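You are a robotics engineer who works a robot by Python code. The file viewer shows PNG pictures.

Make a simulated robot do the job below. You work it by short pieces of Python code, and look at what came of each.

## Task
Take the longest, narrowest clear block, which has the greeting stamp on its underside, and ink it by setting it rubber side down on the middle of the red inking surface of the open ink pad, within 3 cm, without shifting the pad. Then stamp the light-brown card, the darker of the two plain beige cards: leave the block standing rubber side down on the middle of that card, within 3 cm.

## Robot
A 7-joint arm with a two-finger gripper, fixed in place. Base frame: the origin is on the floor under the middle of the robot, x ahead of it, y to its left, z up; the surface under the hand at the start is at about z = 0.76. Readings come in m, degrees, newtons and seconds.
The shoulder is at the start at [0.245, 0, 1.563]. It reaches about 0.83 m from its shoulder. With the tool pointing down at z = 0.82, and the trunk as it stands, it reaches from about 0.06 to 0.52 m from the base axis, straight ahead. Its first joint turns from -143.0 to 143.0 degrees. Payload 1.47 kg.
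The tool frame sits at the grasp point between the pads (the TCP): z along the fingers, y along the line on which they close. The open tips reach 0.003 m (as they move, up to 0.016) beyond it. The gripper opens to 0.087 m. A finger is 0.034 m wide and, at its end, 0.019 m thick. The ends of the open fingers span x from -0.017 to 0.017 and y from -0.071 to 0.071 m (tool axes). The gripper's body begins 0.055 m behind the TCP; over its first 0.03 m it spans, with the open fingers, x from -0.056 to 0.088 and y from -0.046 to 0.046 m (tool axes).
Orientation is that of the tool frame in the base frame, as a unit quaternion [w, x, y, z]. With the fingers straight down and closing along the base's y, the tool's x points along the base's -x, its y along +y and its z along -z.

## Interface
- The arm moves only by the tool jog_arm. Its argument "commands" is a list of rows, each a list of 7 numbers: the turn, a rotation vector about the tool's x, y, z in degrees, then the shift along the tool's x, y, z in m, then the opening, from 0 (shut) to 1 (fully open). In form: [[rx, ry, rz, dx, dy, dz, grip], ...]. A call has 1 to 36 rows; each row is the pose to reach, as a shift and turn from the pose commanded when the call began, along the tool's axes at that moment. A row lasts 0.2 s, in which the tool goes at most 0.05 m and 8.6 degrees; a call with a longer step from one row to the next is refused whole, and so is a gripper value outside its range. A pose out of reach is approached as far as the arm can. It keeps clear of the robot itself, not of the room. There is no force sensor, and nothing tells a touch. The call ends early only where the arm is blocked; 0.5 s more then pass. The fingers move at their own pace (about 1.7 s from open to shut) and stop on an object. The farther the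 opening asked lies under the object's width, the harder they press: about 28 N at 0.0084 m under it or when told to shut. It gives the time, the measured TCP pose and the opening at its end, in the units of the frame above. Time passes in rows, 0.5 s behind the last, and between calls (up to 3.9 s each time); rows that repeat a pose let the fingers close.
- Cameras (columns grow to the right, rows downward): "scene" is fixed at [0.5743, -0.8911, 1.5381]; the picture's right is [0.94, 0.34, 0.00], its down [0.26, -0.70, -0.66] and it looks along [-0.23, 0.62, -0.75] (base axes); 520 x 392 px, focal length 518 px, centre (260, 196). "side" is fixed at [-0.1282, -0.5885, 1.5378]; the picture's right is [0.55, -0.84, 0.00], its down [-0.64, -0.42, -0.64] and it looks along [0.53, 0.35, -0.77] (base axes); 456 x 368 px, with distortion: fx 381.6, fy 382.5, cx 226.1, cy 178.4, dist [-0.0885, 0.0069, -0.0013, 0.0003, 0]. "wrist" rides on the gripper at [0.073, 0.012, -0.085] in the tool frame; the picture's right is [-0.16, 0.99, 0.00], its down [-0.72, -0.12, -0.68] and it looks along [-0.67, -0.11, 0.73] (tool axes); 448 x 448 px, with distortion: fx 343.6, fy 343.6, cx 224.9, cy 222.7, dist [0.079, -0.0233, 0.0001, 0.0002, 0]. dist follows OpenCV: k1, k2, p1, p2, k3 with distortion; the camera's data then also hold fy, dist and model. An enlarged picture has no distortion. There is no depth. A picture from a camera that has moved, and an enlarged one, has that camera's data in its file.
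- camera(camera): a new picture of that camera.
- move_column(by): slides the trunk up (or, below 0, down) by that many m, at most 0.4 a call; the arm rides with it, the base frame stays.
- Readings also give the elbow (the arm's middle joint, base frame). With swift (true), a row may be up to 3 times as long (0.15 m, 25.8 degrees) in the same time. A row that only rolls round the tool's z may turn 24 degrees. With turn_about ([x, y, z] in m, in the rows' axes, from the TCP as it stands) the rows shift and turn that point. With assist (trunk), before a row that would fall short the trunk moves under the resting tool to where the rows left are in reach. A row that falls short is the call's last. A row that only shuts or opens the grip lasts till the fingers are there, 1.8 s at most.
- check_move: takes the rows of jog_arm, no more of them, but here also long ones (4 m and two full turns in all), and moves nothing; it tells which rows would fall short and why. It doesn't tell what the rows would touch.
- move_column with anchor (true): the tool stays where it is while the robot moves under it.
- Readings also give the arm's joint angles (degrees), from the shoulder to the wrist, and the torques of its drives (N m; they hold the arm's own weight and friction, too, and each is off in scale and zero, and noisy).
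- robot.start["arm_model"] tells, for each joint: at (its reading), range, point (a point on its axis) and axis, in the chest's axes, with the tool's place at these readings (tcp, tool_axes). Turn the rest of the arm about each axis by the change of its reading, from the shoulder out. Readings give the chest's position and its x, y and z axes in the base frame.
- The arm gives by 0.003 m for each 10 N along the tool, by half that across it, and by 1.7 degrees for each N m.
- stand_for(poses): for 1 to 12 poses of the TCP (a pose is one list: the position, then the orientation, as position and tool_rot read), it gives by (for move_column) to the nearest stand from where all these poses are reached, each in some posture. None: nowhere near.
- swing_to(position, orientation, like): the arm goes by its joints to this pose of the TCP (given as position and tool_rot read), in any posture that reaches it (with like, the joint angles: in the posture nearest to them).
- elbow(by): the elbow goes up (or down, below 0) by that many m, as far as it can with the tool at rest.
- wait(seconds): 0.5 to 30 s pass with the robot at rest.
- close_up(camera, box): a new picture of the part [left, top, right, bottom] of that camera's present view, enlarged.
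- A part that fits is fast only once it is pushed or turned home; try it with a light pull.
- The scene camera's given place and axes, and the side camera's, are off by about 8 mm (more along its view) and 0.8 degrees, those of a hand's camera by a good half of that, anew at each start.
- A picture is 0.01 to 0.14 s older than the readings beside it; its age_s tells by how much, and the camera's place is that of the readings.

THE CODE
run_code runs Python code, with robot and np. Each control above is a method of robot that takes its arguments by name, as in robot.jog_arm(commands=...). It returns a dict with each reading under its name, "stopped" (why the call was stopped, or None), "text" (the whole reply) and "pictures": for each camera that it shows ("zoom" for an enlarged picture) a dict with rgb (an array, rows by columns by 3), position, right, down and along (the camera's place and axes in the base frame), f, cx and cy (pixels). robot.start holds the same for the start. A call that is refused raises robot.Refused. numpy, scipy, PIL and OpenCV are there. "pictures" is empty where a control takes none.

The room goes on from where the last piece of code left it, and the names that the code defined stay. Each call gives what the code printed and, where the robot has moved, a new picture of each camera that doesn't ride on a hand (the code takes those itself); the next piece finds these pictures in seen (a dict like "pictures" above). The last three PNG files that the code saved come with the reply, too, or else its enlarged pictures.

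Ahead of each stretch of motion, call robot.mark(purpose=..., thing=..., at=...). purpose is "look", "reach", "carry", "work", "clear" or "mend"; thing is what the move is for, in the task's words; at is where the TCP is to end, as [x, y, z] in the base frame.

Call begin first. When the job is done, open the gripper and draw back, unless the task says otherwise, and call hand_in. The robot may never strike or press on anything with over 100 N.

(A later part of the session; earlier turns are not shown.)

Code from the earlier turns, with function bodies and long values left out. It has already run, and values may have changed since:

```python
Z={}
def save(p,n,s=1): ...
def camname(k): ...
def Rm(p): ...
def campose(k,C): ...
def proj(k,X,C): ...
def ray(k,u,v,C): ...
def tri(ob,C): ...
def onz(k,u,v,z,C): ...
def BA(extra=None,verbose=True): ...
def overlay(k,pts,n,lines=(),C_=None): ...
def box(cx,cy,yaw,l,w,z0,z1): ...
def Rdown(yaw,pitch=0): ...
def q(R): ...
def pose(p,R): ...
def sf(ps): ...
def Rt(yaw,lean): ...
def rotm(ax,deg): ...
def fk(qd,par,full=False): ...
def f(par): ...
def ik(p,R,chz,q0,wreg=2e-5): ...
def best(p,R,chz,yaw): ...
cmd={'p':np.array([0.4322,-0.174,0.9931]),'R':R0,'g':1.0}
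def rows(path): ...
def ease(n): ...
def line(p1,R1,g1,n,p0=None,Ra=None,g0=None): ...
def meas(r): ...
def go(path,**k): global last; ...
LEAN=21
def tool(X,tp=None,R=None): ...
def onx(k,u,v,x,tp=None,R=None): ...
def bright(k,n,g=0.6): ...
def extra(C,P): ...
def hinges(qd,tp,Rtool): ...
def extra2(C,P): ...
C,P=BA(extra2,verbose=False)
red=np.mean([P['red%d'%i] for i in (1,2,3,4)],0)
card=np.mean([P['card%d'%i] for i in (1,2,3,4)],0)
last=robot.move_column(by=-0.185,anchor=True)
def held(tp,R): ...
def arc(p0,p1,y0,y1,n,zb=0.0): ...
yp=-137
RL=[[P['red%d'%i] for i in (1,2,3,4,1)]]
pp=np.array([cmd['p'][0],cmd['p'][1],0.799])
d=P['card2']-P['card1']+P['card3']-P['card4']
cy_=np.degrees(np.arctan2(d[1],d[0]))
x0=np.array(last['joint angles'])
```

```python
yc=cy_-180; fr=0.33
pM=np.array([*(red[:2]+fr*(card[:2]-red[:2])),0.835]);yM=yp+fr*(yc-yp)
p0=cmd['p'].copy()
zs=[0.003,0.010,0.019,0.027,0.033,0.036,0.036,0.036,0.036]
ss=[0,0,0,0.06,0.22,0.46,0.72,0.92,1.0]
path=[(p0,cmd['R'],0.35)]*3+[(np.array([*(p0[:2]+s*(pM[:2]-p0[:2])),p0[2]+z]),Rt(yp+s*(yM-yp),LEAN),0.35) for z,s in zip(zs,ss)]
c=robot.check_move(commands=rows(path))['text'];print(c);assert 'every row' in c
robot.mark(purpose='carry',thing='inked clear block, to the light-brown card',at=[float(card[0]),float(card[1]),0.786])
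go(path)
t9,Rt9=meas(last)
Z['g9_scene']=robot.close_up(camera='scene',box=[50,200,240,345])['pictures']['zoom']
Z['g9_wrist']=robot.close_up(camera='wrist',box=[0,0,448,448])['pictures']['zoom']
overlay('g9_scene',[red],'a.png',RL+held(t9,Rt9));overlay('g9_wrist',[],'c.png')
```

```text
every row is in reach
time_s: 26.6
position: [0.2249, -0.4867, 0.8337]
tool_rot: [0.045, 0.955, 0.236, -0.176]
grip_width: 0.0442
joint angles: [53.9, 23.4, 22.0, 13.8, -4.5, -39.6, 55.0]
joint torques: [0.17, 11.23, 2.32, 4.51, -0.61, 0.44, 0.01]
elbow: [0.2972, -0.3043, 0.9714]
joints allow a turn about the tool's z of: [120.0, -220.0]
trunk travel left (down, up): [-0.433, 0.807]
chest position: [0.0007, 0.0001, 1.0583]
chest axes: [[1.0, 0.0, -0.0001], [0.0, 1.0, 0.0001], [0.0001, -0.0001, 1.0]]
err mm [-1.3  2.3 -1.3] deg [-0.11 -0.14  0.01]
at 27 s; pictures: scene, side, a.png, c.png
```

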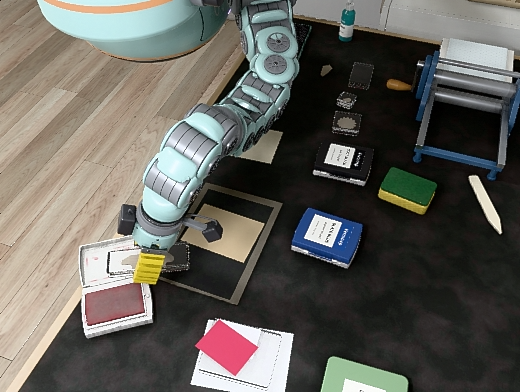

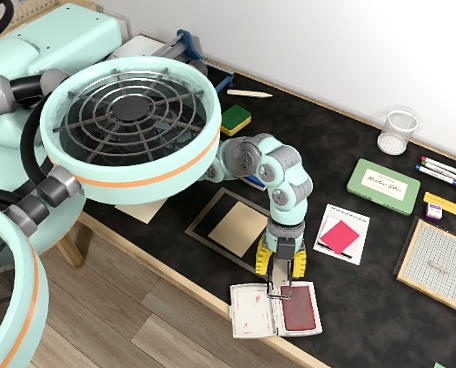

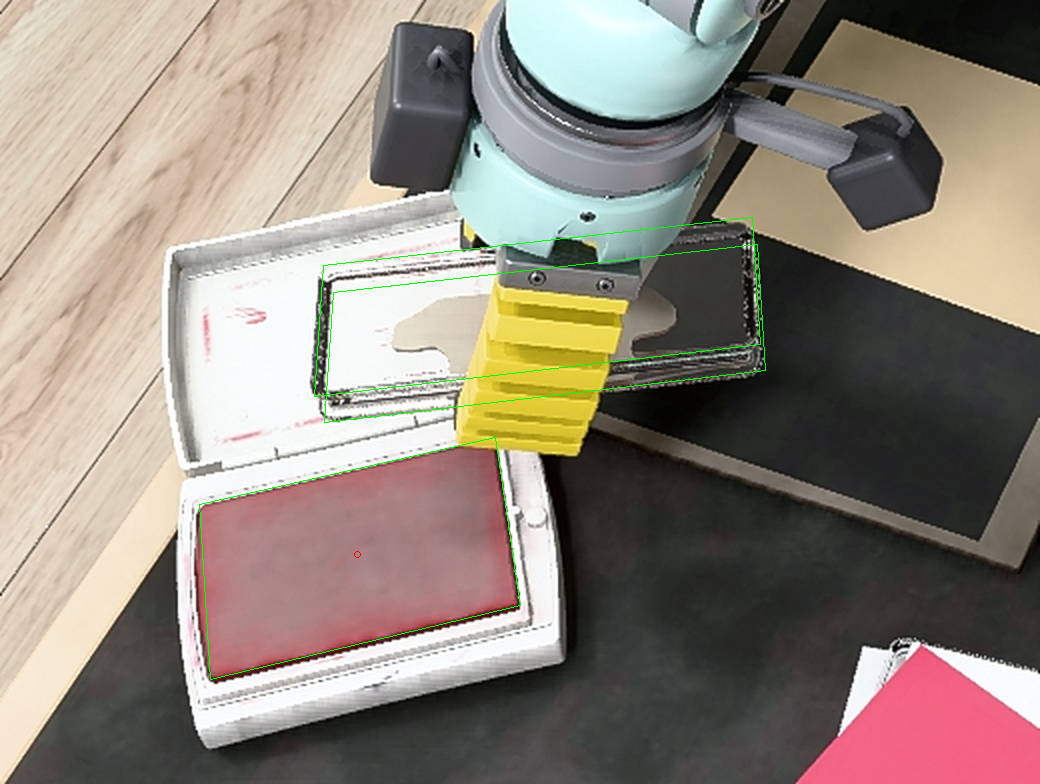

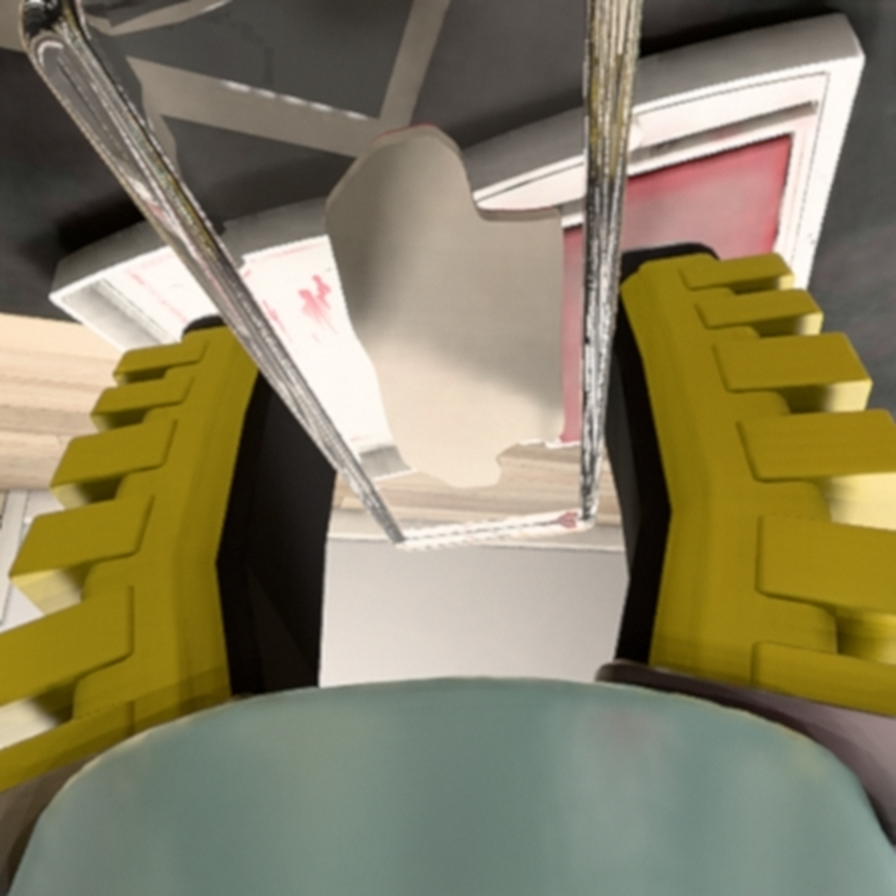

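```python
robot.mark(purpose='carry',thing='inked clear block, to the light-brown card',at=[float(card[0]),float(card[1]),0.786])
last=robot.move_column(by=0.2,anchor=True);print(last['text'])
p,R=meas(last);print('drift',((p-cmd['p'])*1000).round(1),(R*cmd['R'].inv()).as_rotvec(degrees=True).round(2))
cmd['p']=p+np.array([0.0005,-0.001,0])
n=9;S=ease(n);pC=np.array([card[0],card[1],0.803])
path=[(np.array([*(cmd['p'][:2]+s*(pC[:2]-cmd['p'][:2])),cmd['p'][2]+s**2*(pC[2]-cmd['p'][2])]),Rt(yM+s*(yc-yM),LEAN),0.35) for s in S]
full=path+line([card[0],card[1],0.783],Rt(yc,LEAN),0.35,3,p0=pC,Ra=Rt(yc,LEAN))
c=robot.check_move(commands=rows(full))['text'];print(c)
if 'every row' in c and last['stopped'] is None and np.linalg.norm(p-t9)<0.008:
    go(path)
t10,Rt10=meas(last)
Z['g10_scene']=robot.close_up(camera='scene',box=[150,170,300,290])['pictures']['zoom']
Z['g10_side']=robot.close_up(camera='side',box=[185,180,295,275])['pictures']['zoom']
Z['g10_wrist']=robot.close_up(camera='wrist',box=[0,0,448,448])['pictures']['zoom']
CL=[[P['card%d'%i] for i in (1,2,3,4,1)]]
overlay('g10_scene',[card],'a.png',CL+held(t10,Rt10));overlay('g10_side',[card],'b.png',CL+held(t10,Rt10));overlay('g10_wrist',[card],'c.png')
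```

```text
time_s: 30.0
position: [0.225, -0.4871, 0.8332]
tool_rot: [0.045, 0.955, 0.236, -0.176]
grip_width: 0.0442
joint angles: [57.4, 21.5, 16.3, 2.9, -5.9, -23.7, 67.4]
joint torques: [-0.36, 11.4, 3.02, 4.32, -0.59, 0.24, 0.01]
elbow: [0.3014, -0.2976, 1.0843]
trunk travel left (down, up): [-0.633, 0.607]
chest position: [-0.0006, -0.0006, 1.2559]
chest axes: [[1.0, 0.0001, 0.0], [-0.0001, 1.0, 0.0], [0.0, 0.0, 1.0]]
drift [-1.2  1.9 -1.8] [-0.11 -0.14  0.01]
every row is in reach
time_s: 32.3
position: [0.2976, -0.3509, 0.8055]
tool_rot: [-0.006, 0.983, -0.028, -0.182]
grip_width: 0.0442
joint angles: [47.1, 8.8, 18.5, 18.9, 15.4, -38.8, 120.7]
joint torques: [0.08, 8.89, 3.6, 3.48, -0.65, -0.17, 0.05]
elbow: [0.2963, -0.2131, 1.0102]
joints allow a turn about the tool's z of: [50.0, -290.0]
trunk travel left (down, up): [-0.633, 0.607]
chest position: [-0.0006, -0.0005, 1.2561]
chest axes: [[1.0, 0.0, 0.0], [0.0, 1.0, 0.0001], [0.0, -0.0001, 1.0]]
err mm [0.9 0.6 2.5] deg [ 0.09 -0.02 -0.16]
at 32 s; pictures: scene, side, a.png, b.png, c.png
```

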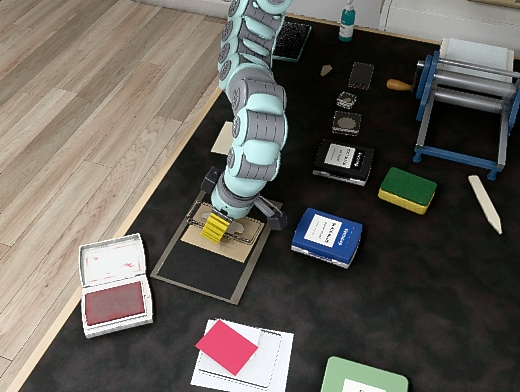

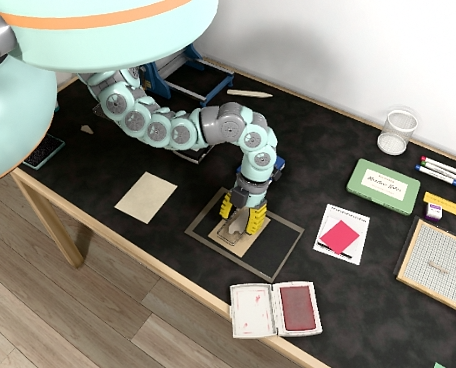

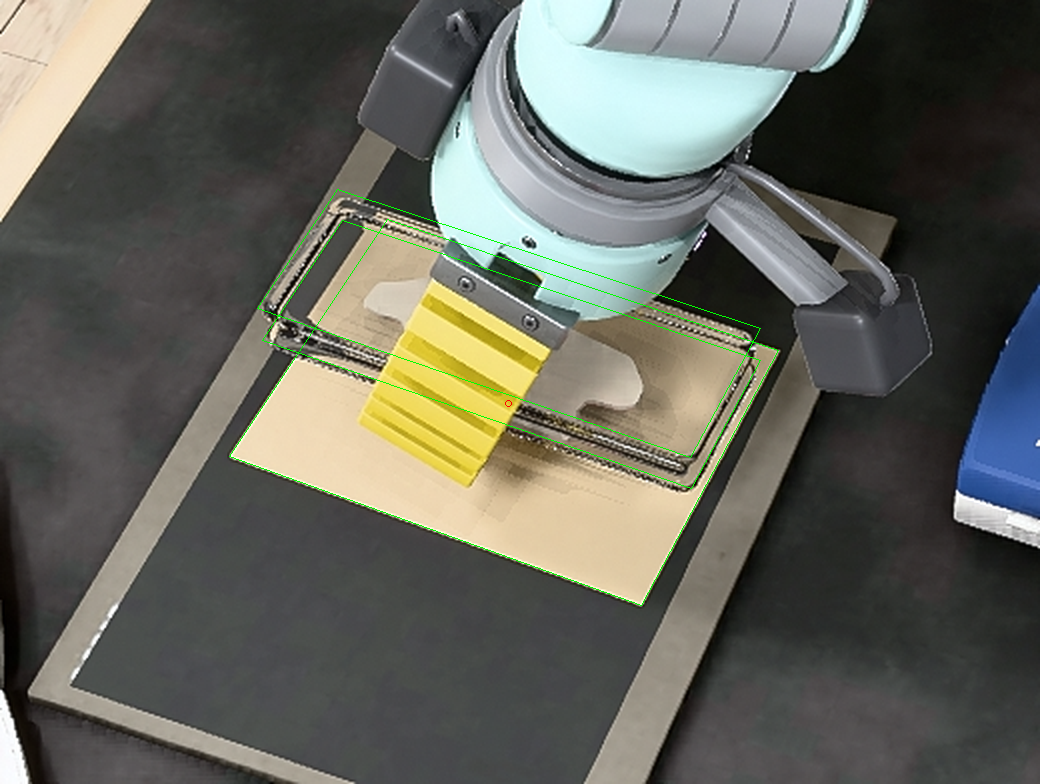

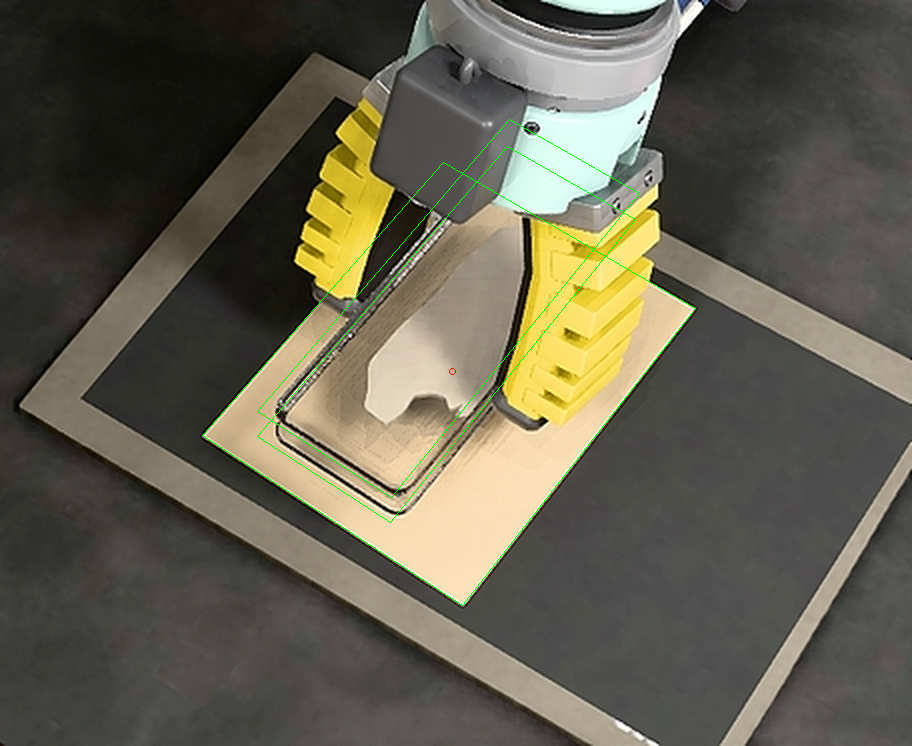

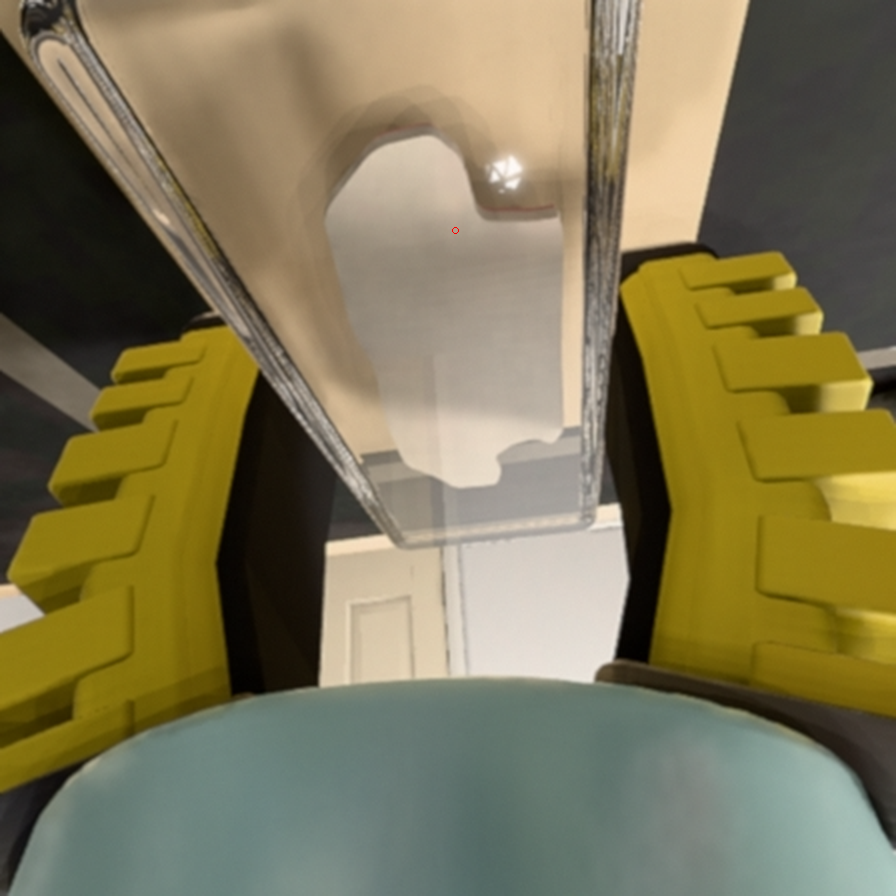

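```python
robot.mark(purpose='work',thing='stamp the light-brown card',at=[float(card[0]),float(card[1]),0.785])
go(line([card[0]-0.0015,card[1]+0.001,0.7822],cmd['R'],0.35,6))
t11,Rt11=meas(last)
Z['g11_scene']=robot.close_up(camera='scene',box=[150,170,300,290])['pictures']['zoom']
Z['g11_side']=robot.close_up(camera='side',box=[185,180,295,275])['pictures']['zoom']
Z['g11_wrist']=robot.close_up(camera='wrist',box=[0,0,448,448])['pictures']['zoom']
BC=box(card[0],card[1],np.radians(cy_),0.1315,0.048,0.7666,0.7806)
overlay('g11_scene',[card],'a.png',CL+BC);overlay('g11_side',[card],'b.png',CL+BC);overlay('g11_wrist',[card],'c.png')
```

```text
time_s: 33.7
position: [0.2963, -0.3515, 0.7853]
tool_rot: [-0.006, 0.983, -0.028, -0.182]
grip_width: 0.0448
joint angles: [45.7, 8.8, 18.1, 17.3, 14.2, -36.9, 120.5]
joint torques: [0.73, 4.77, 3.29, -0.36, -0.47, 0.36, -0.01]
elbow: [0.3003, -0.2107, 1.0018]
joints allow a turn about the tool's z of: [60.0, -290.0]
trunk travel left (down, up): [-0.633, 0.607]
chest position: [-0.0004, -0.0007, 1.2561]
chest axes: [[1.0, 0.0, 0.0003], [0.0, 1.0, -0.0001], [-0.0003, 0.0001, 1.0]]
err mm [ 1.1 -1.   3.1] deg [ 0.09 -0.02 -0.16]
at 34 s; pictures: scene, side, a.png, b.png, c.png
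```

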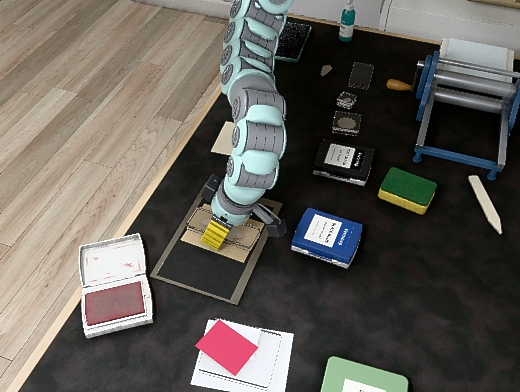

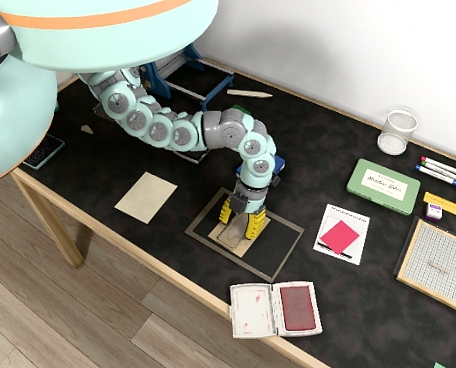

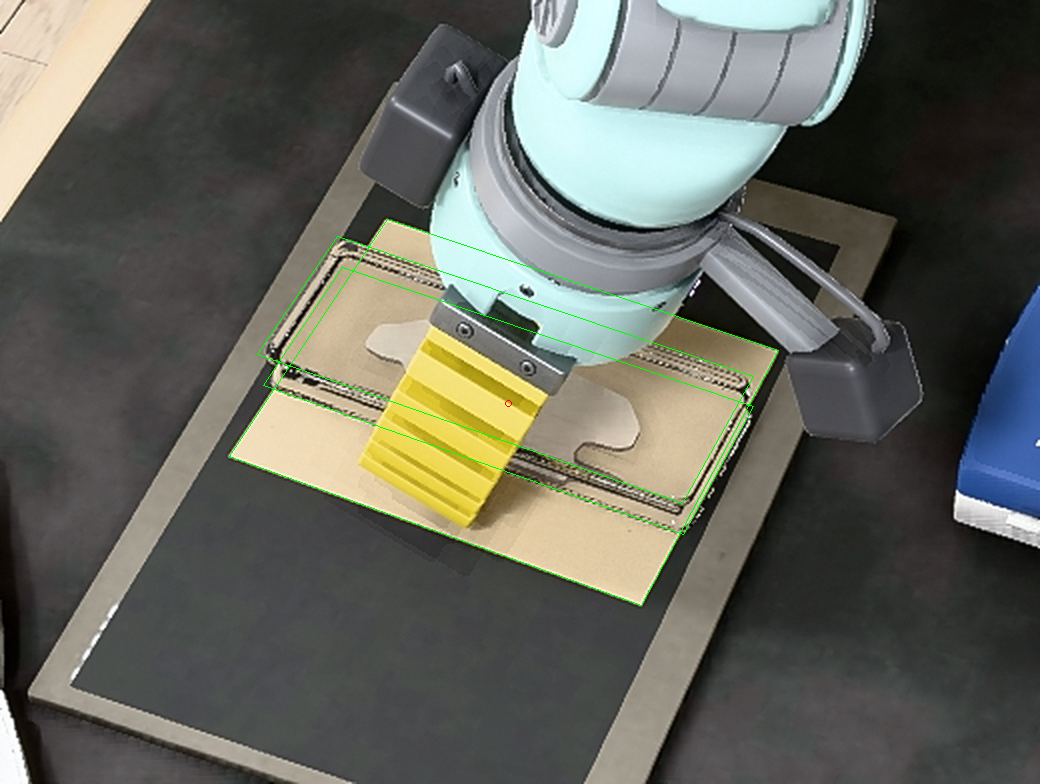

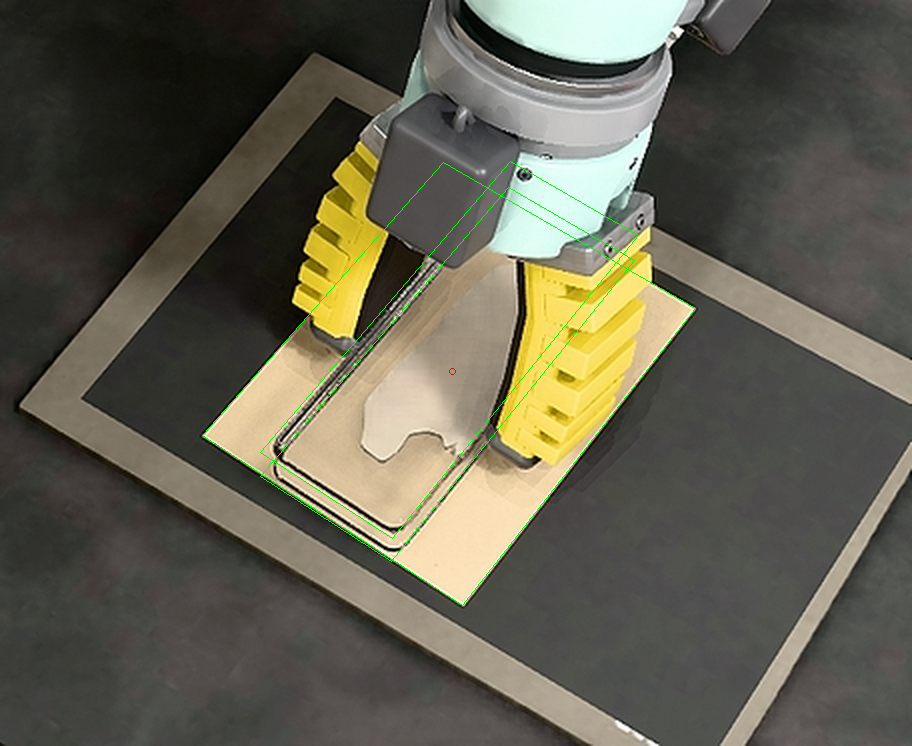

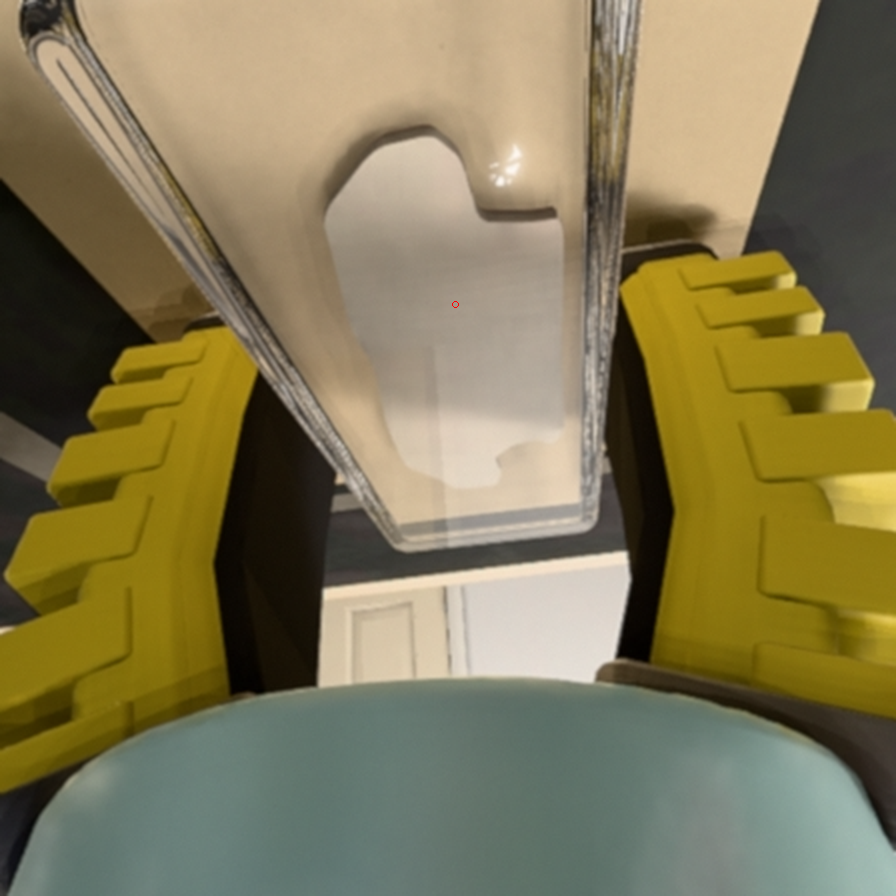

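```python
pp=np.array([cmd['p'][0],cmd['p'][1],0.785])
robot.mark(purpose='clear',thing='clear block standing on the light-brown card',at=[float(pp[0]),float(pp[1]),0.96])
path=[(pp,cmd['R'],0.35),(pp,cmd['R'],0.75)]+line(pp+[0,0,0.025],cmd['R'],1.0,4,p0=pp,g0=0.75)
c=robot.check_move(commands=rows(path))['text'];print(c);assert 'every row' in c
go(path)
last=robot.move_column(by=0.15);print(last['text'])
Z['e_scene']=robot.close_up(camera='scene',box=[150,170,300,290])['pictures']['zoom']
Z['e_side']=robot.close_up(camera='side',box=[185,180,295,275])['pictures']['zoom']
Z['ep_scene']=robot.close_up(camera='scene',box=[50,225,200,345])['pictures']['zoom']
overlay('e_scene',[card],'a.png',CL+BC);overlay('e_side',[card],'b.png',CL+BC);overlay('ep_scene',[red],'c.png',RL)
```

```text
every row is in reach
time_s: 36.6
position: [0.2941, -0.3489, 0.8118]
tool_rot: [-0.006, 0.983, -0.027, -0.181]
grip_width: 0.0871
joint angles: [48.3, 8.6, 18.6, 19.8, 16.0, -39.6, 120.8]
joint torques: [-0.21, 7.81, 3.39, 2.14, -0.65, -0.27, 0.05]
elbow: [0.2935, -0.2139, 1.0113]
joints allow a turn about the tool's z of: [50.0, -290.0]
trunk travel left (down, up): [-0.633, 0.607]
chest position: [-0.0005, -0.0006, 1.256]
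chest axes: [[1.0, 0.0, 0.0001], [0.0, 1.0, -0.0001], [-0.0001, 0.0001, 1.0]]
err mm [-1.1  1.6  1.8] deg [ 0.11 -0.14 -0.05]
time_s: 38.8
position: [0.2955, -0.3485, 0.9617]
tool_rot: [-0.007, 0.983, -0.027, -0.181]
grip_width: 0.0871
joint angles: [47.3, 8.5, 19.3, 19.6, 17.5, -39.4, 121.3]
joint torques: [0.35, 8.4, 3.88, 2.29, -0.54, -0.19, 0.04]
elbow: [0.2912, -0.2138, 1.161]
trunk travel left (down, up): [-0.783, 0.457]
chest position: [0.0009, 0.0003, 1.4065]
chest axes: [[1.0, 0.0, -0.0001], [0.0, 1.0, 0.0], [0.0001, 0.0, 1.0]]
at 39 s; pictures: scene, side, a.png, b.png, c.png
```

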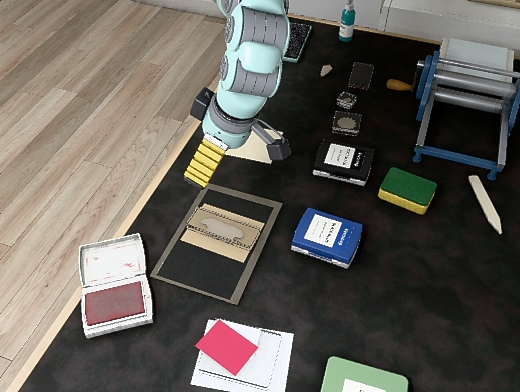

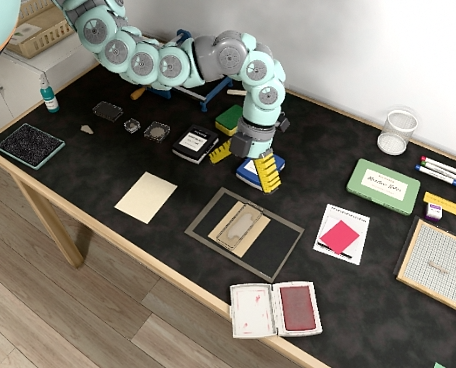

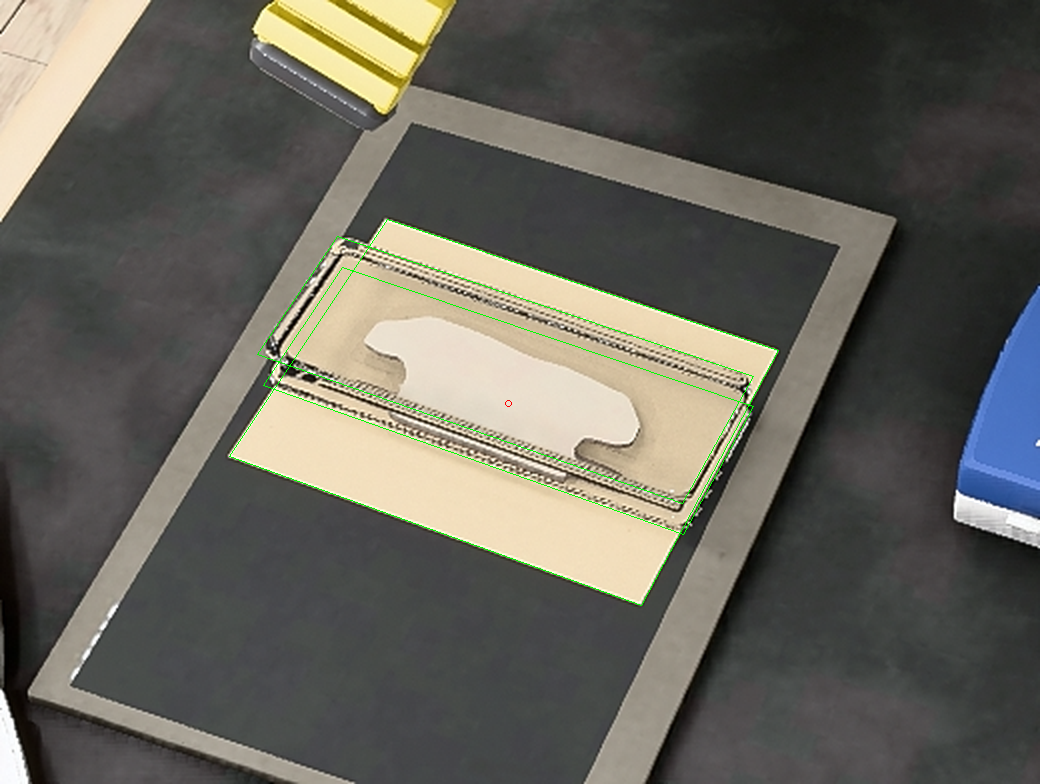

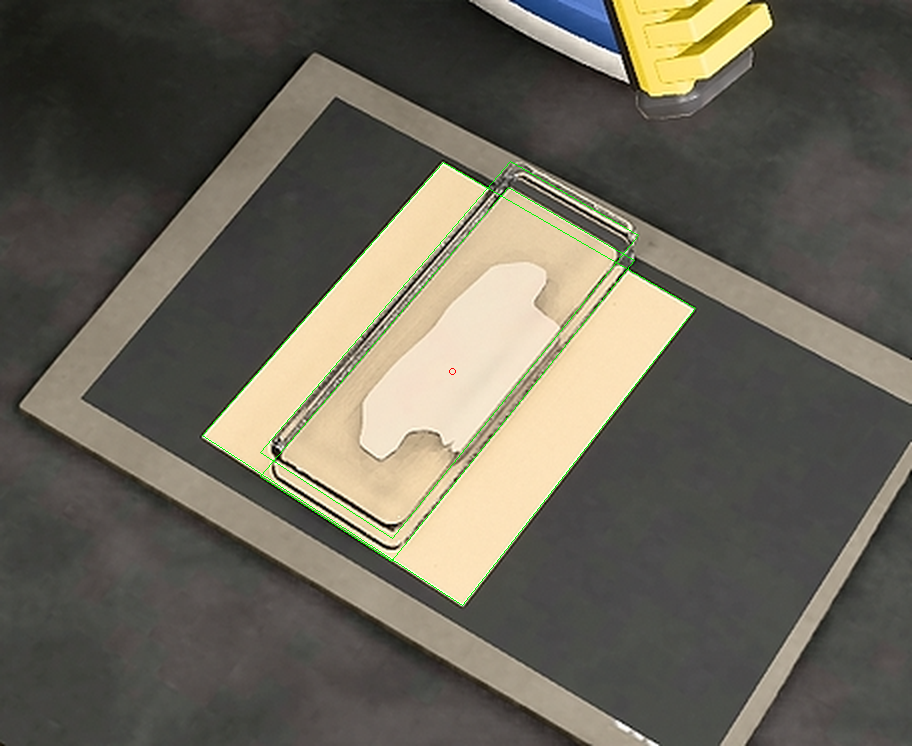

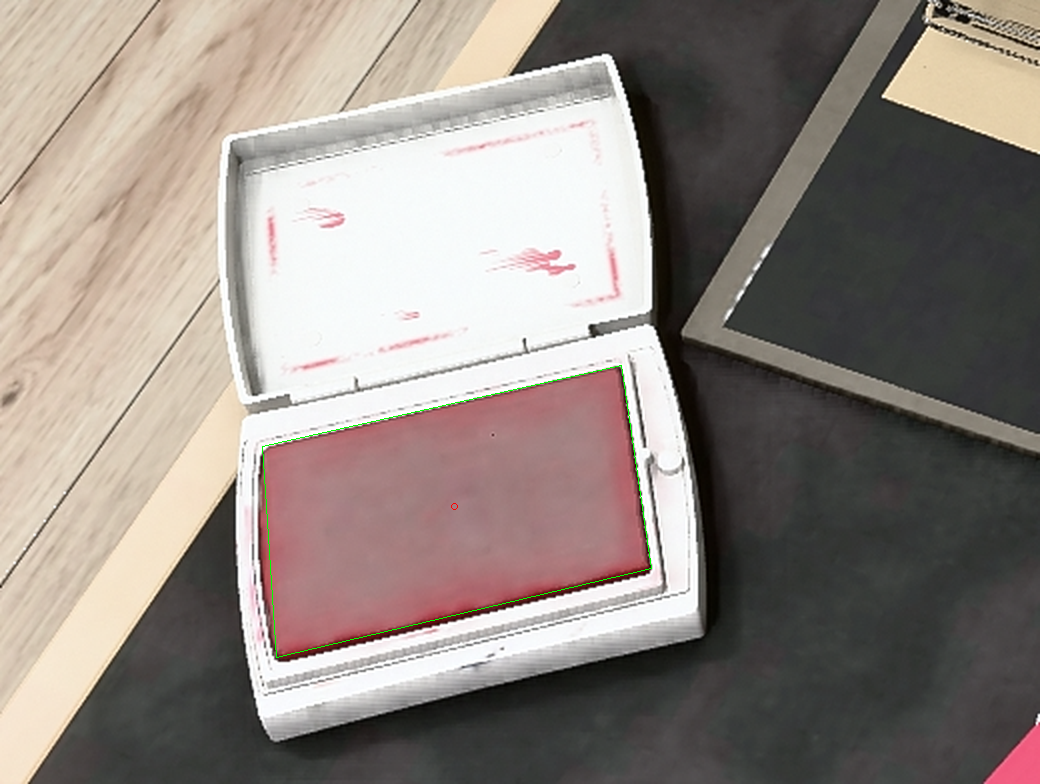

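Request:
hand_in()

```text
Handed in.
```

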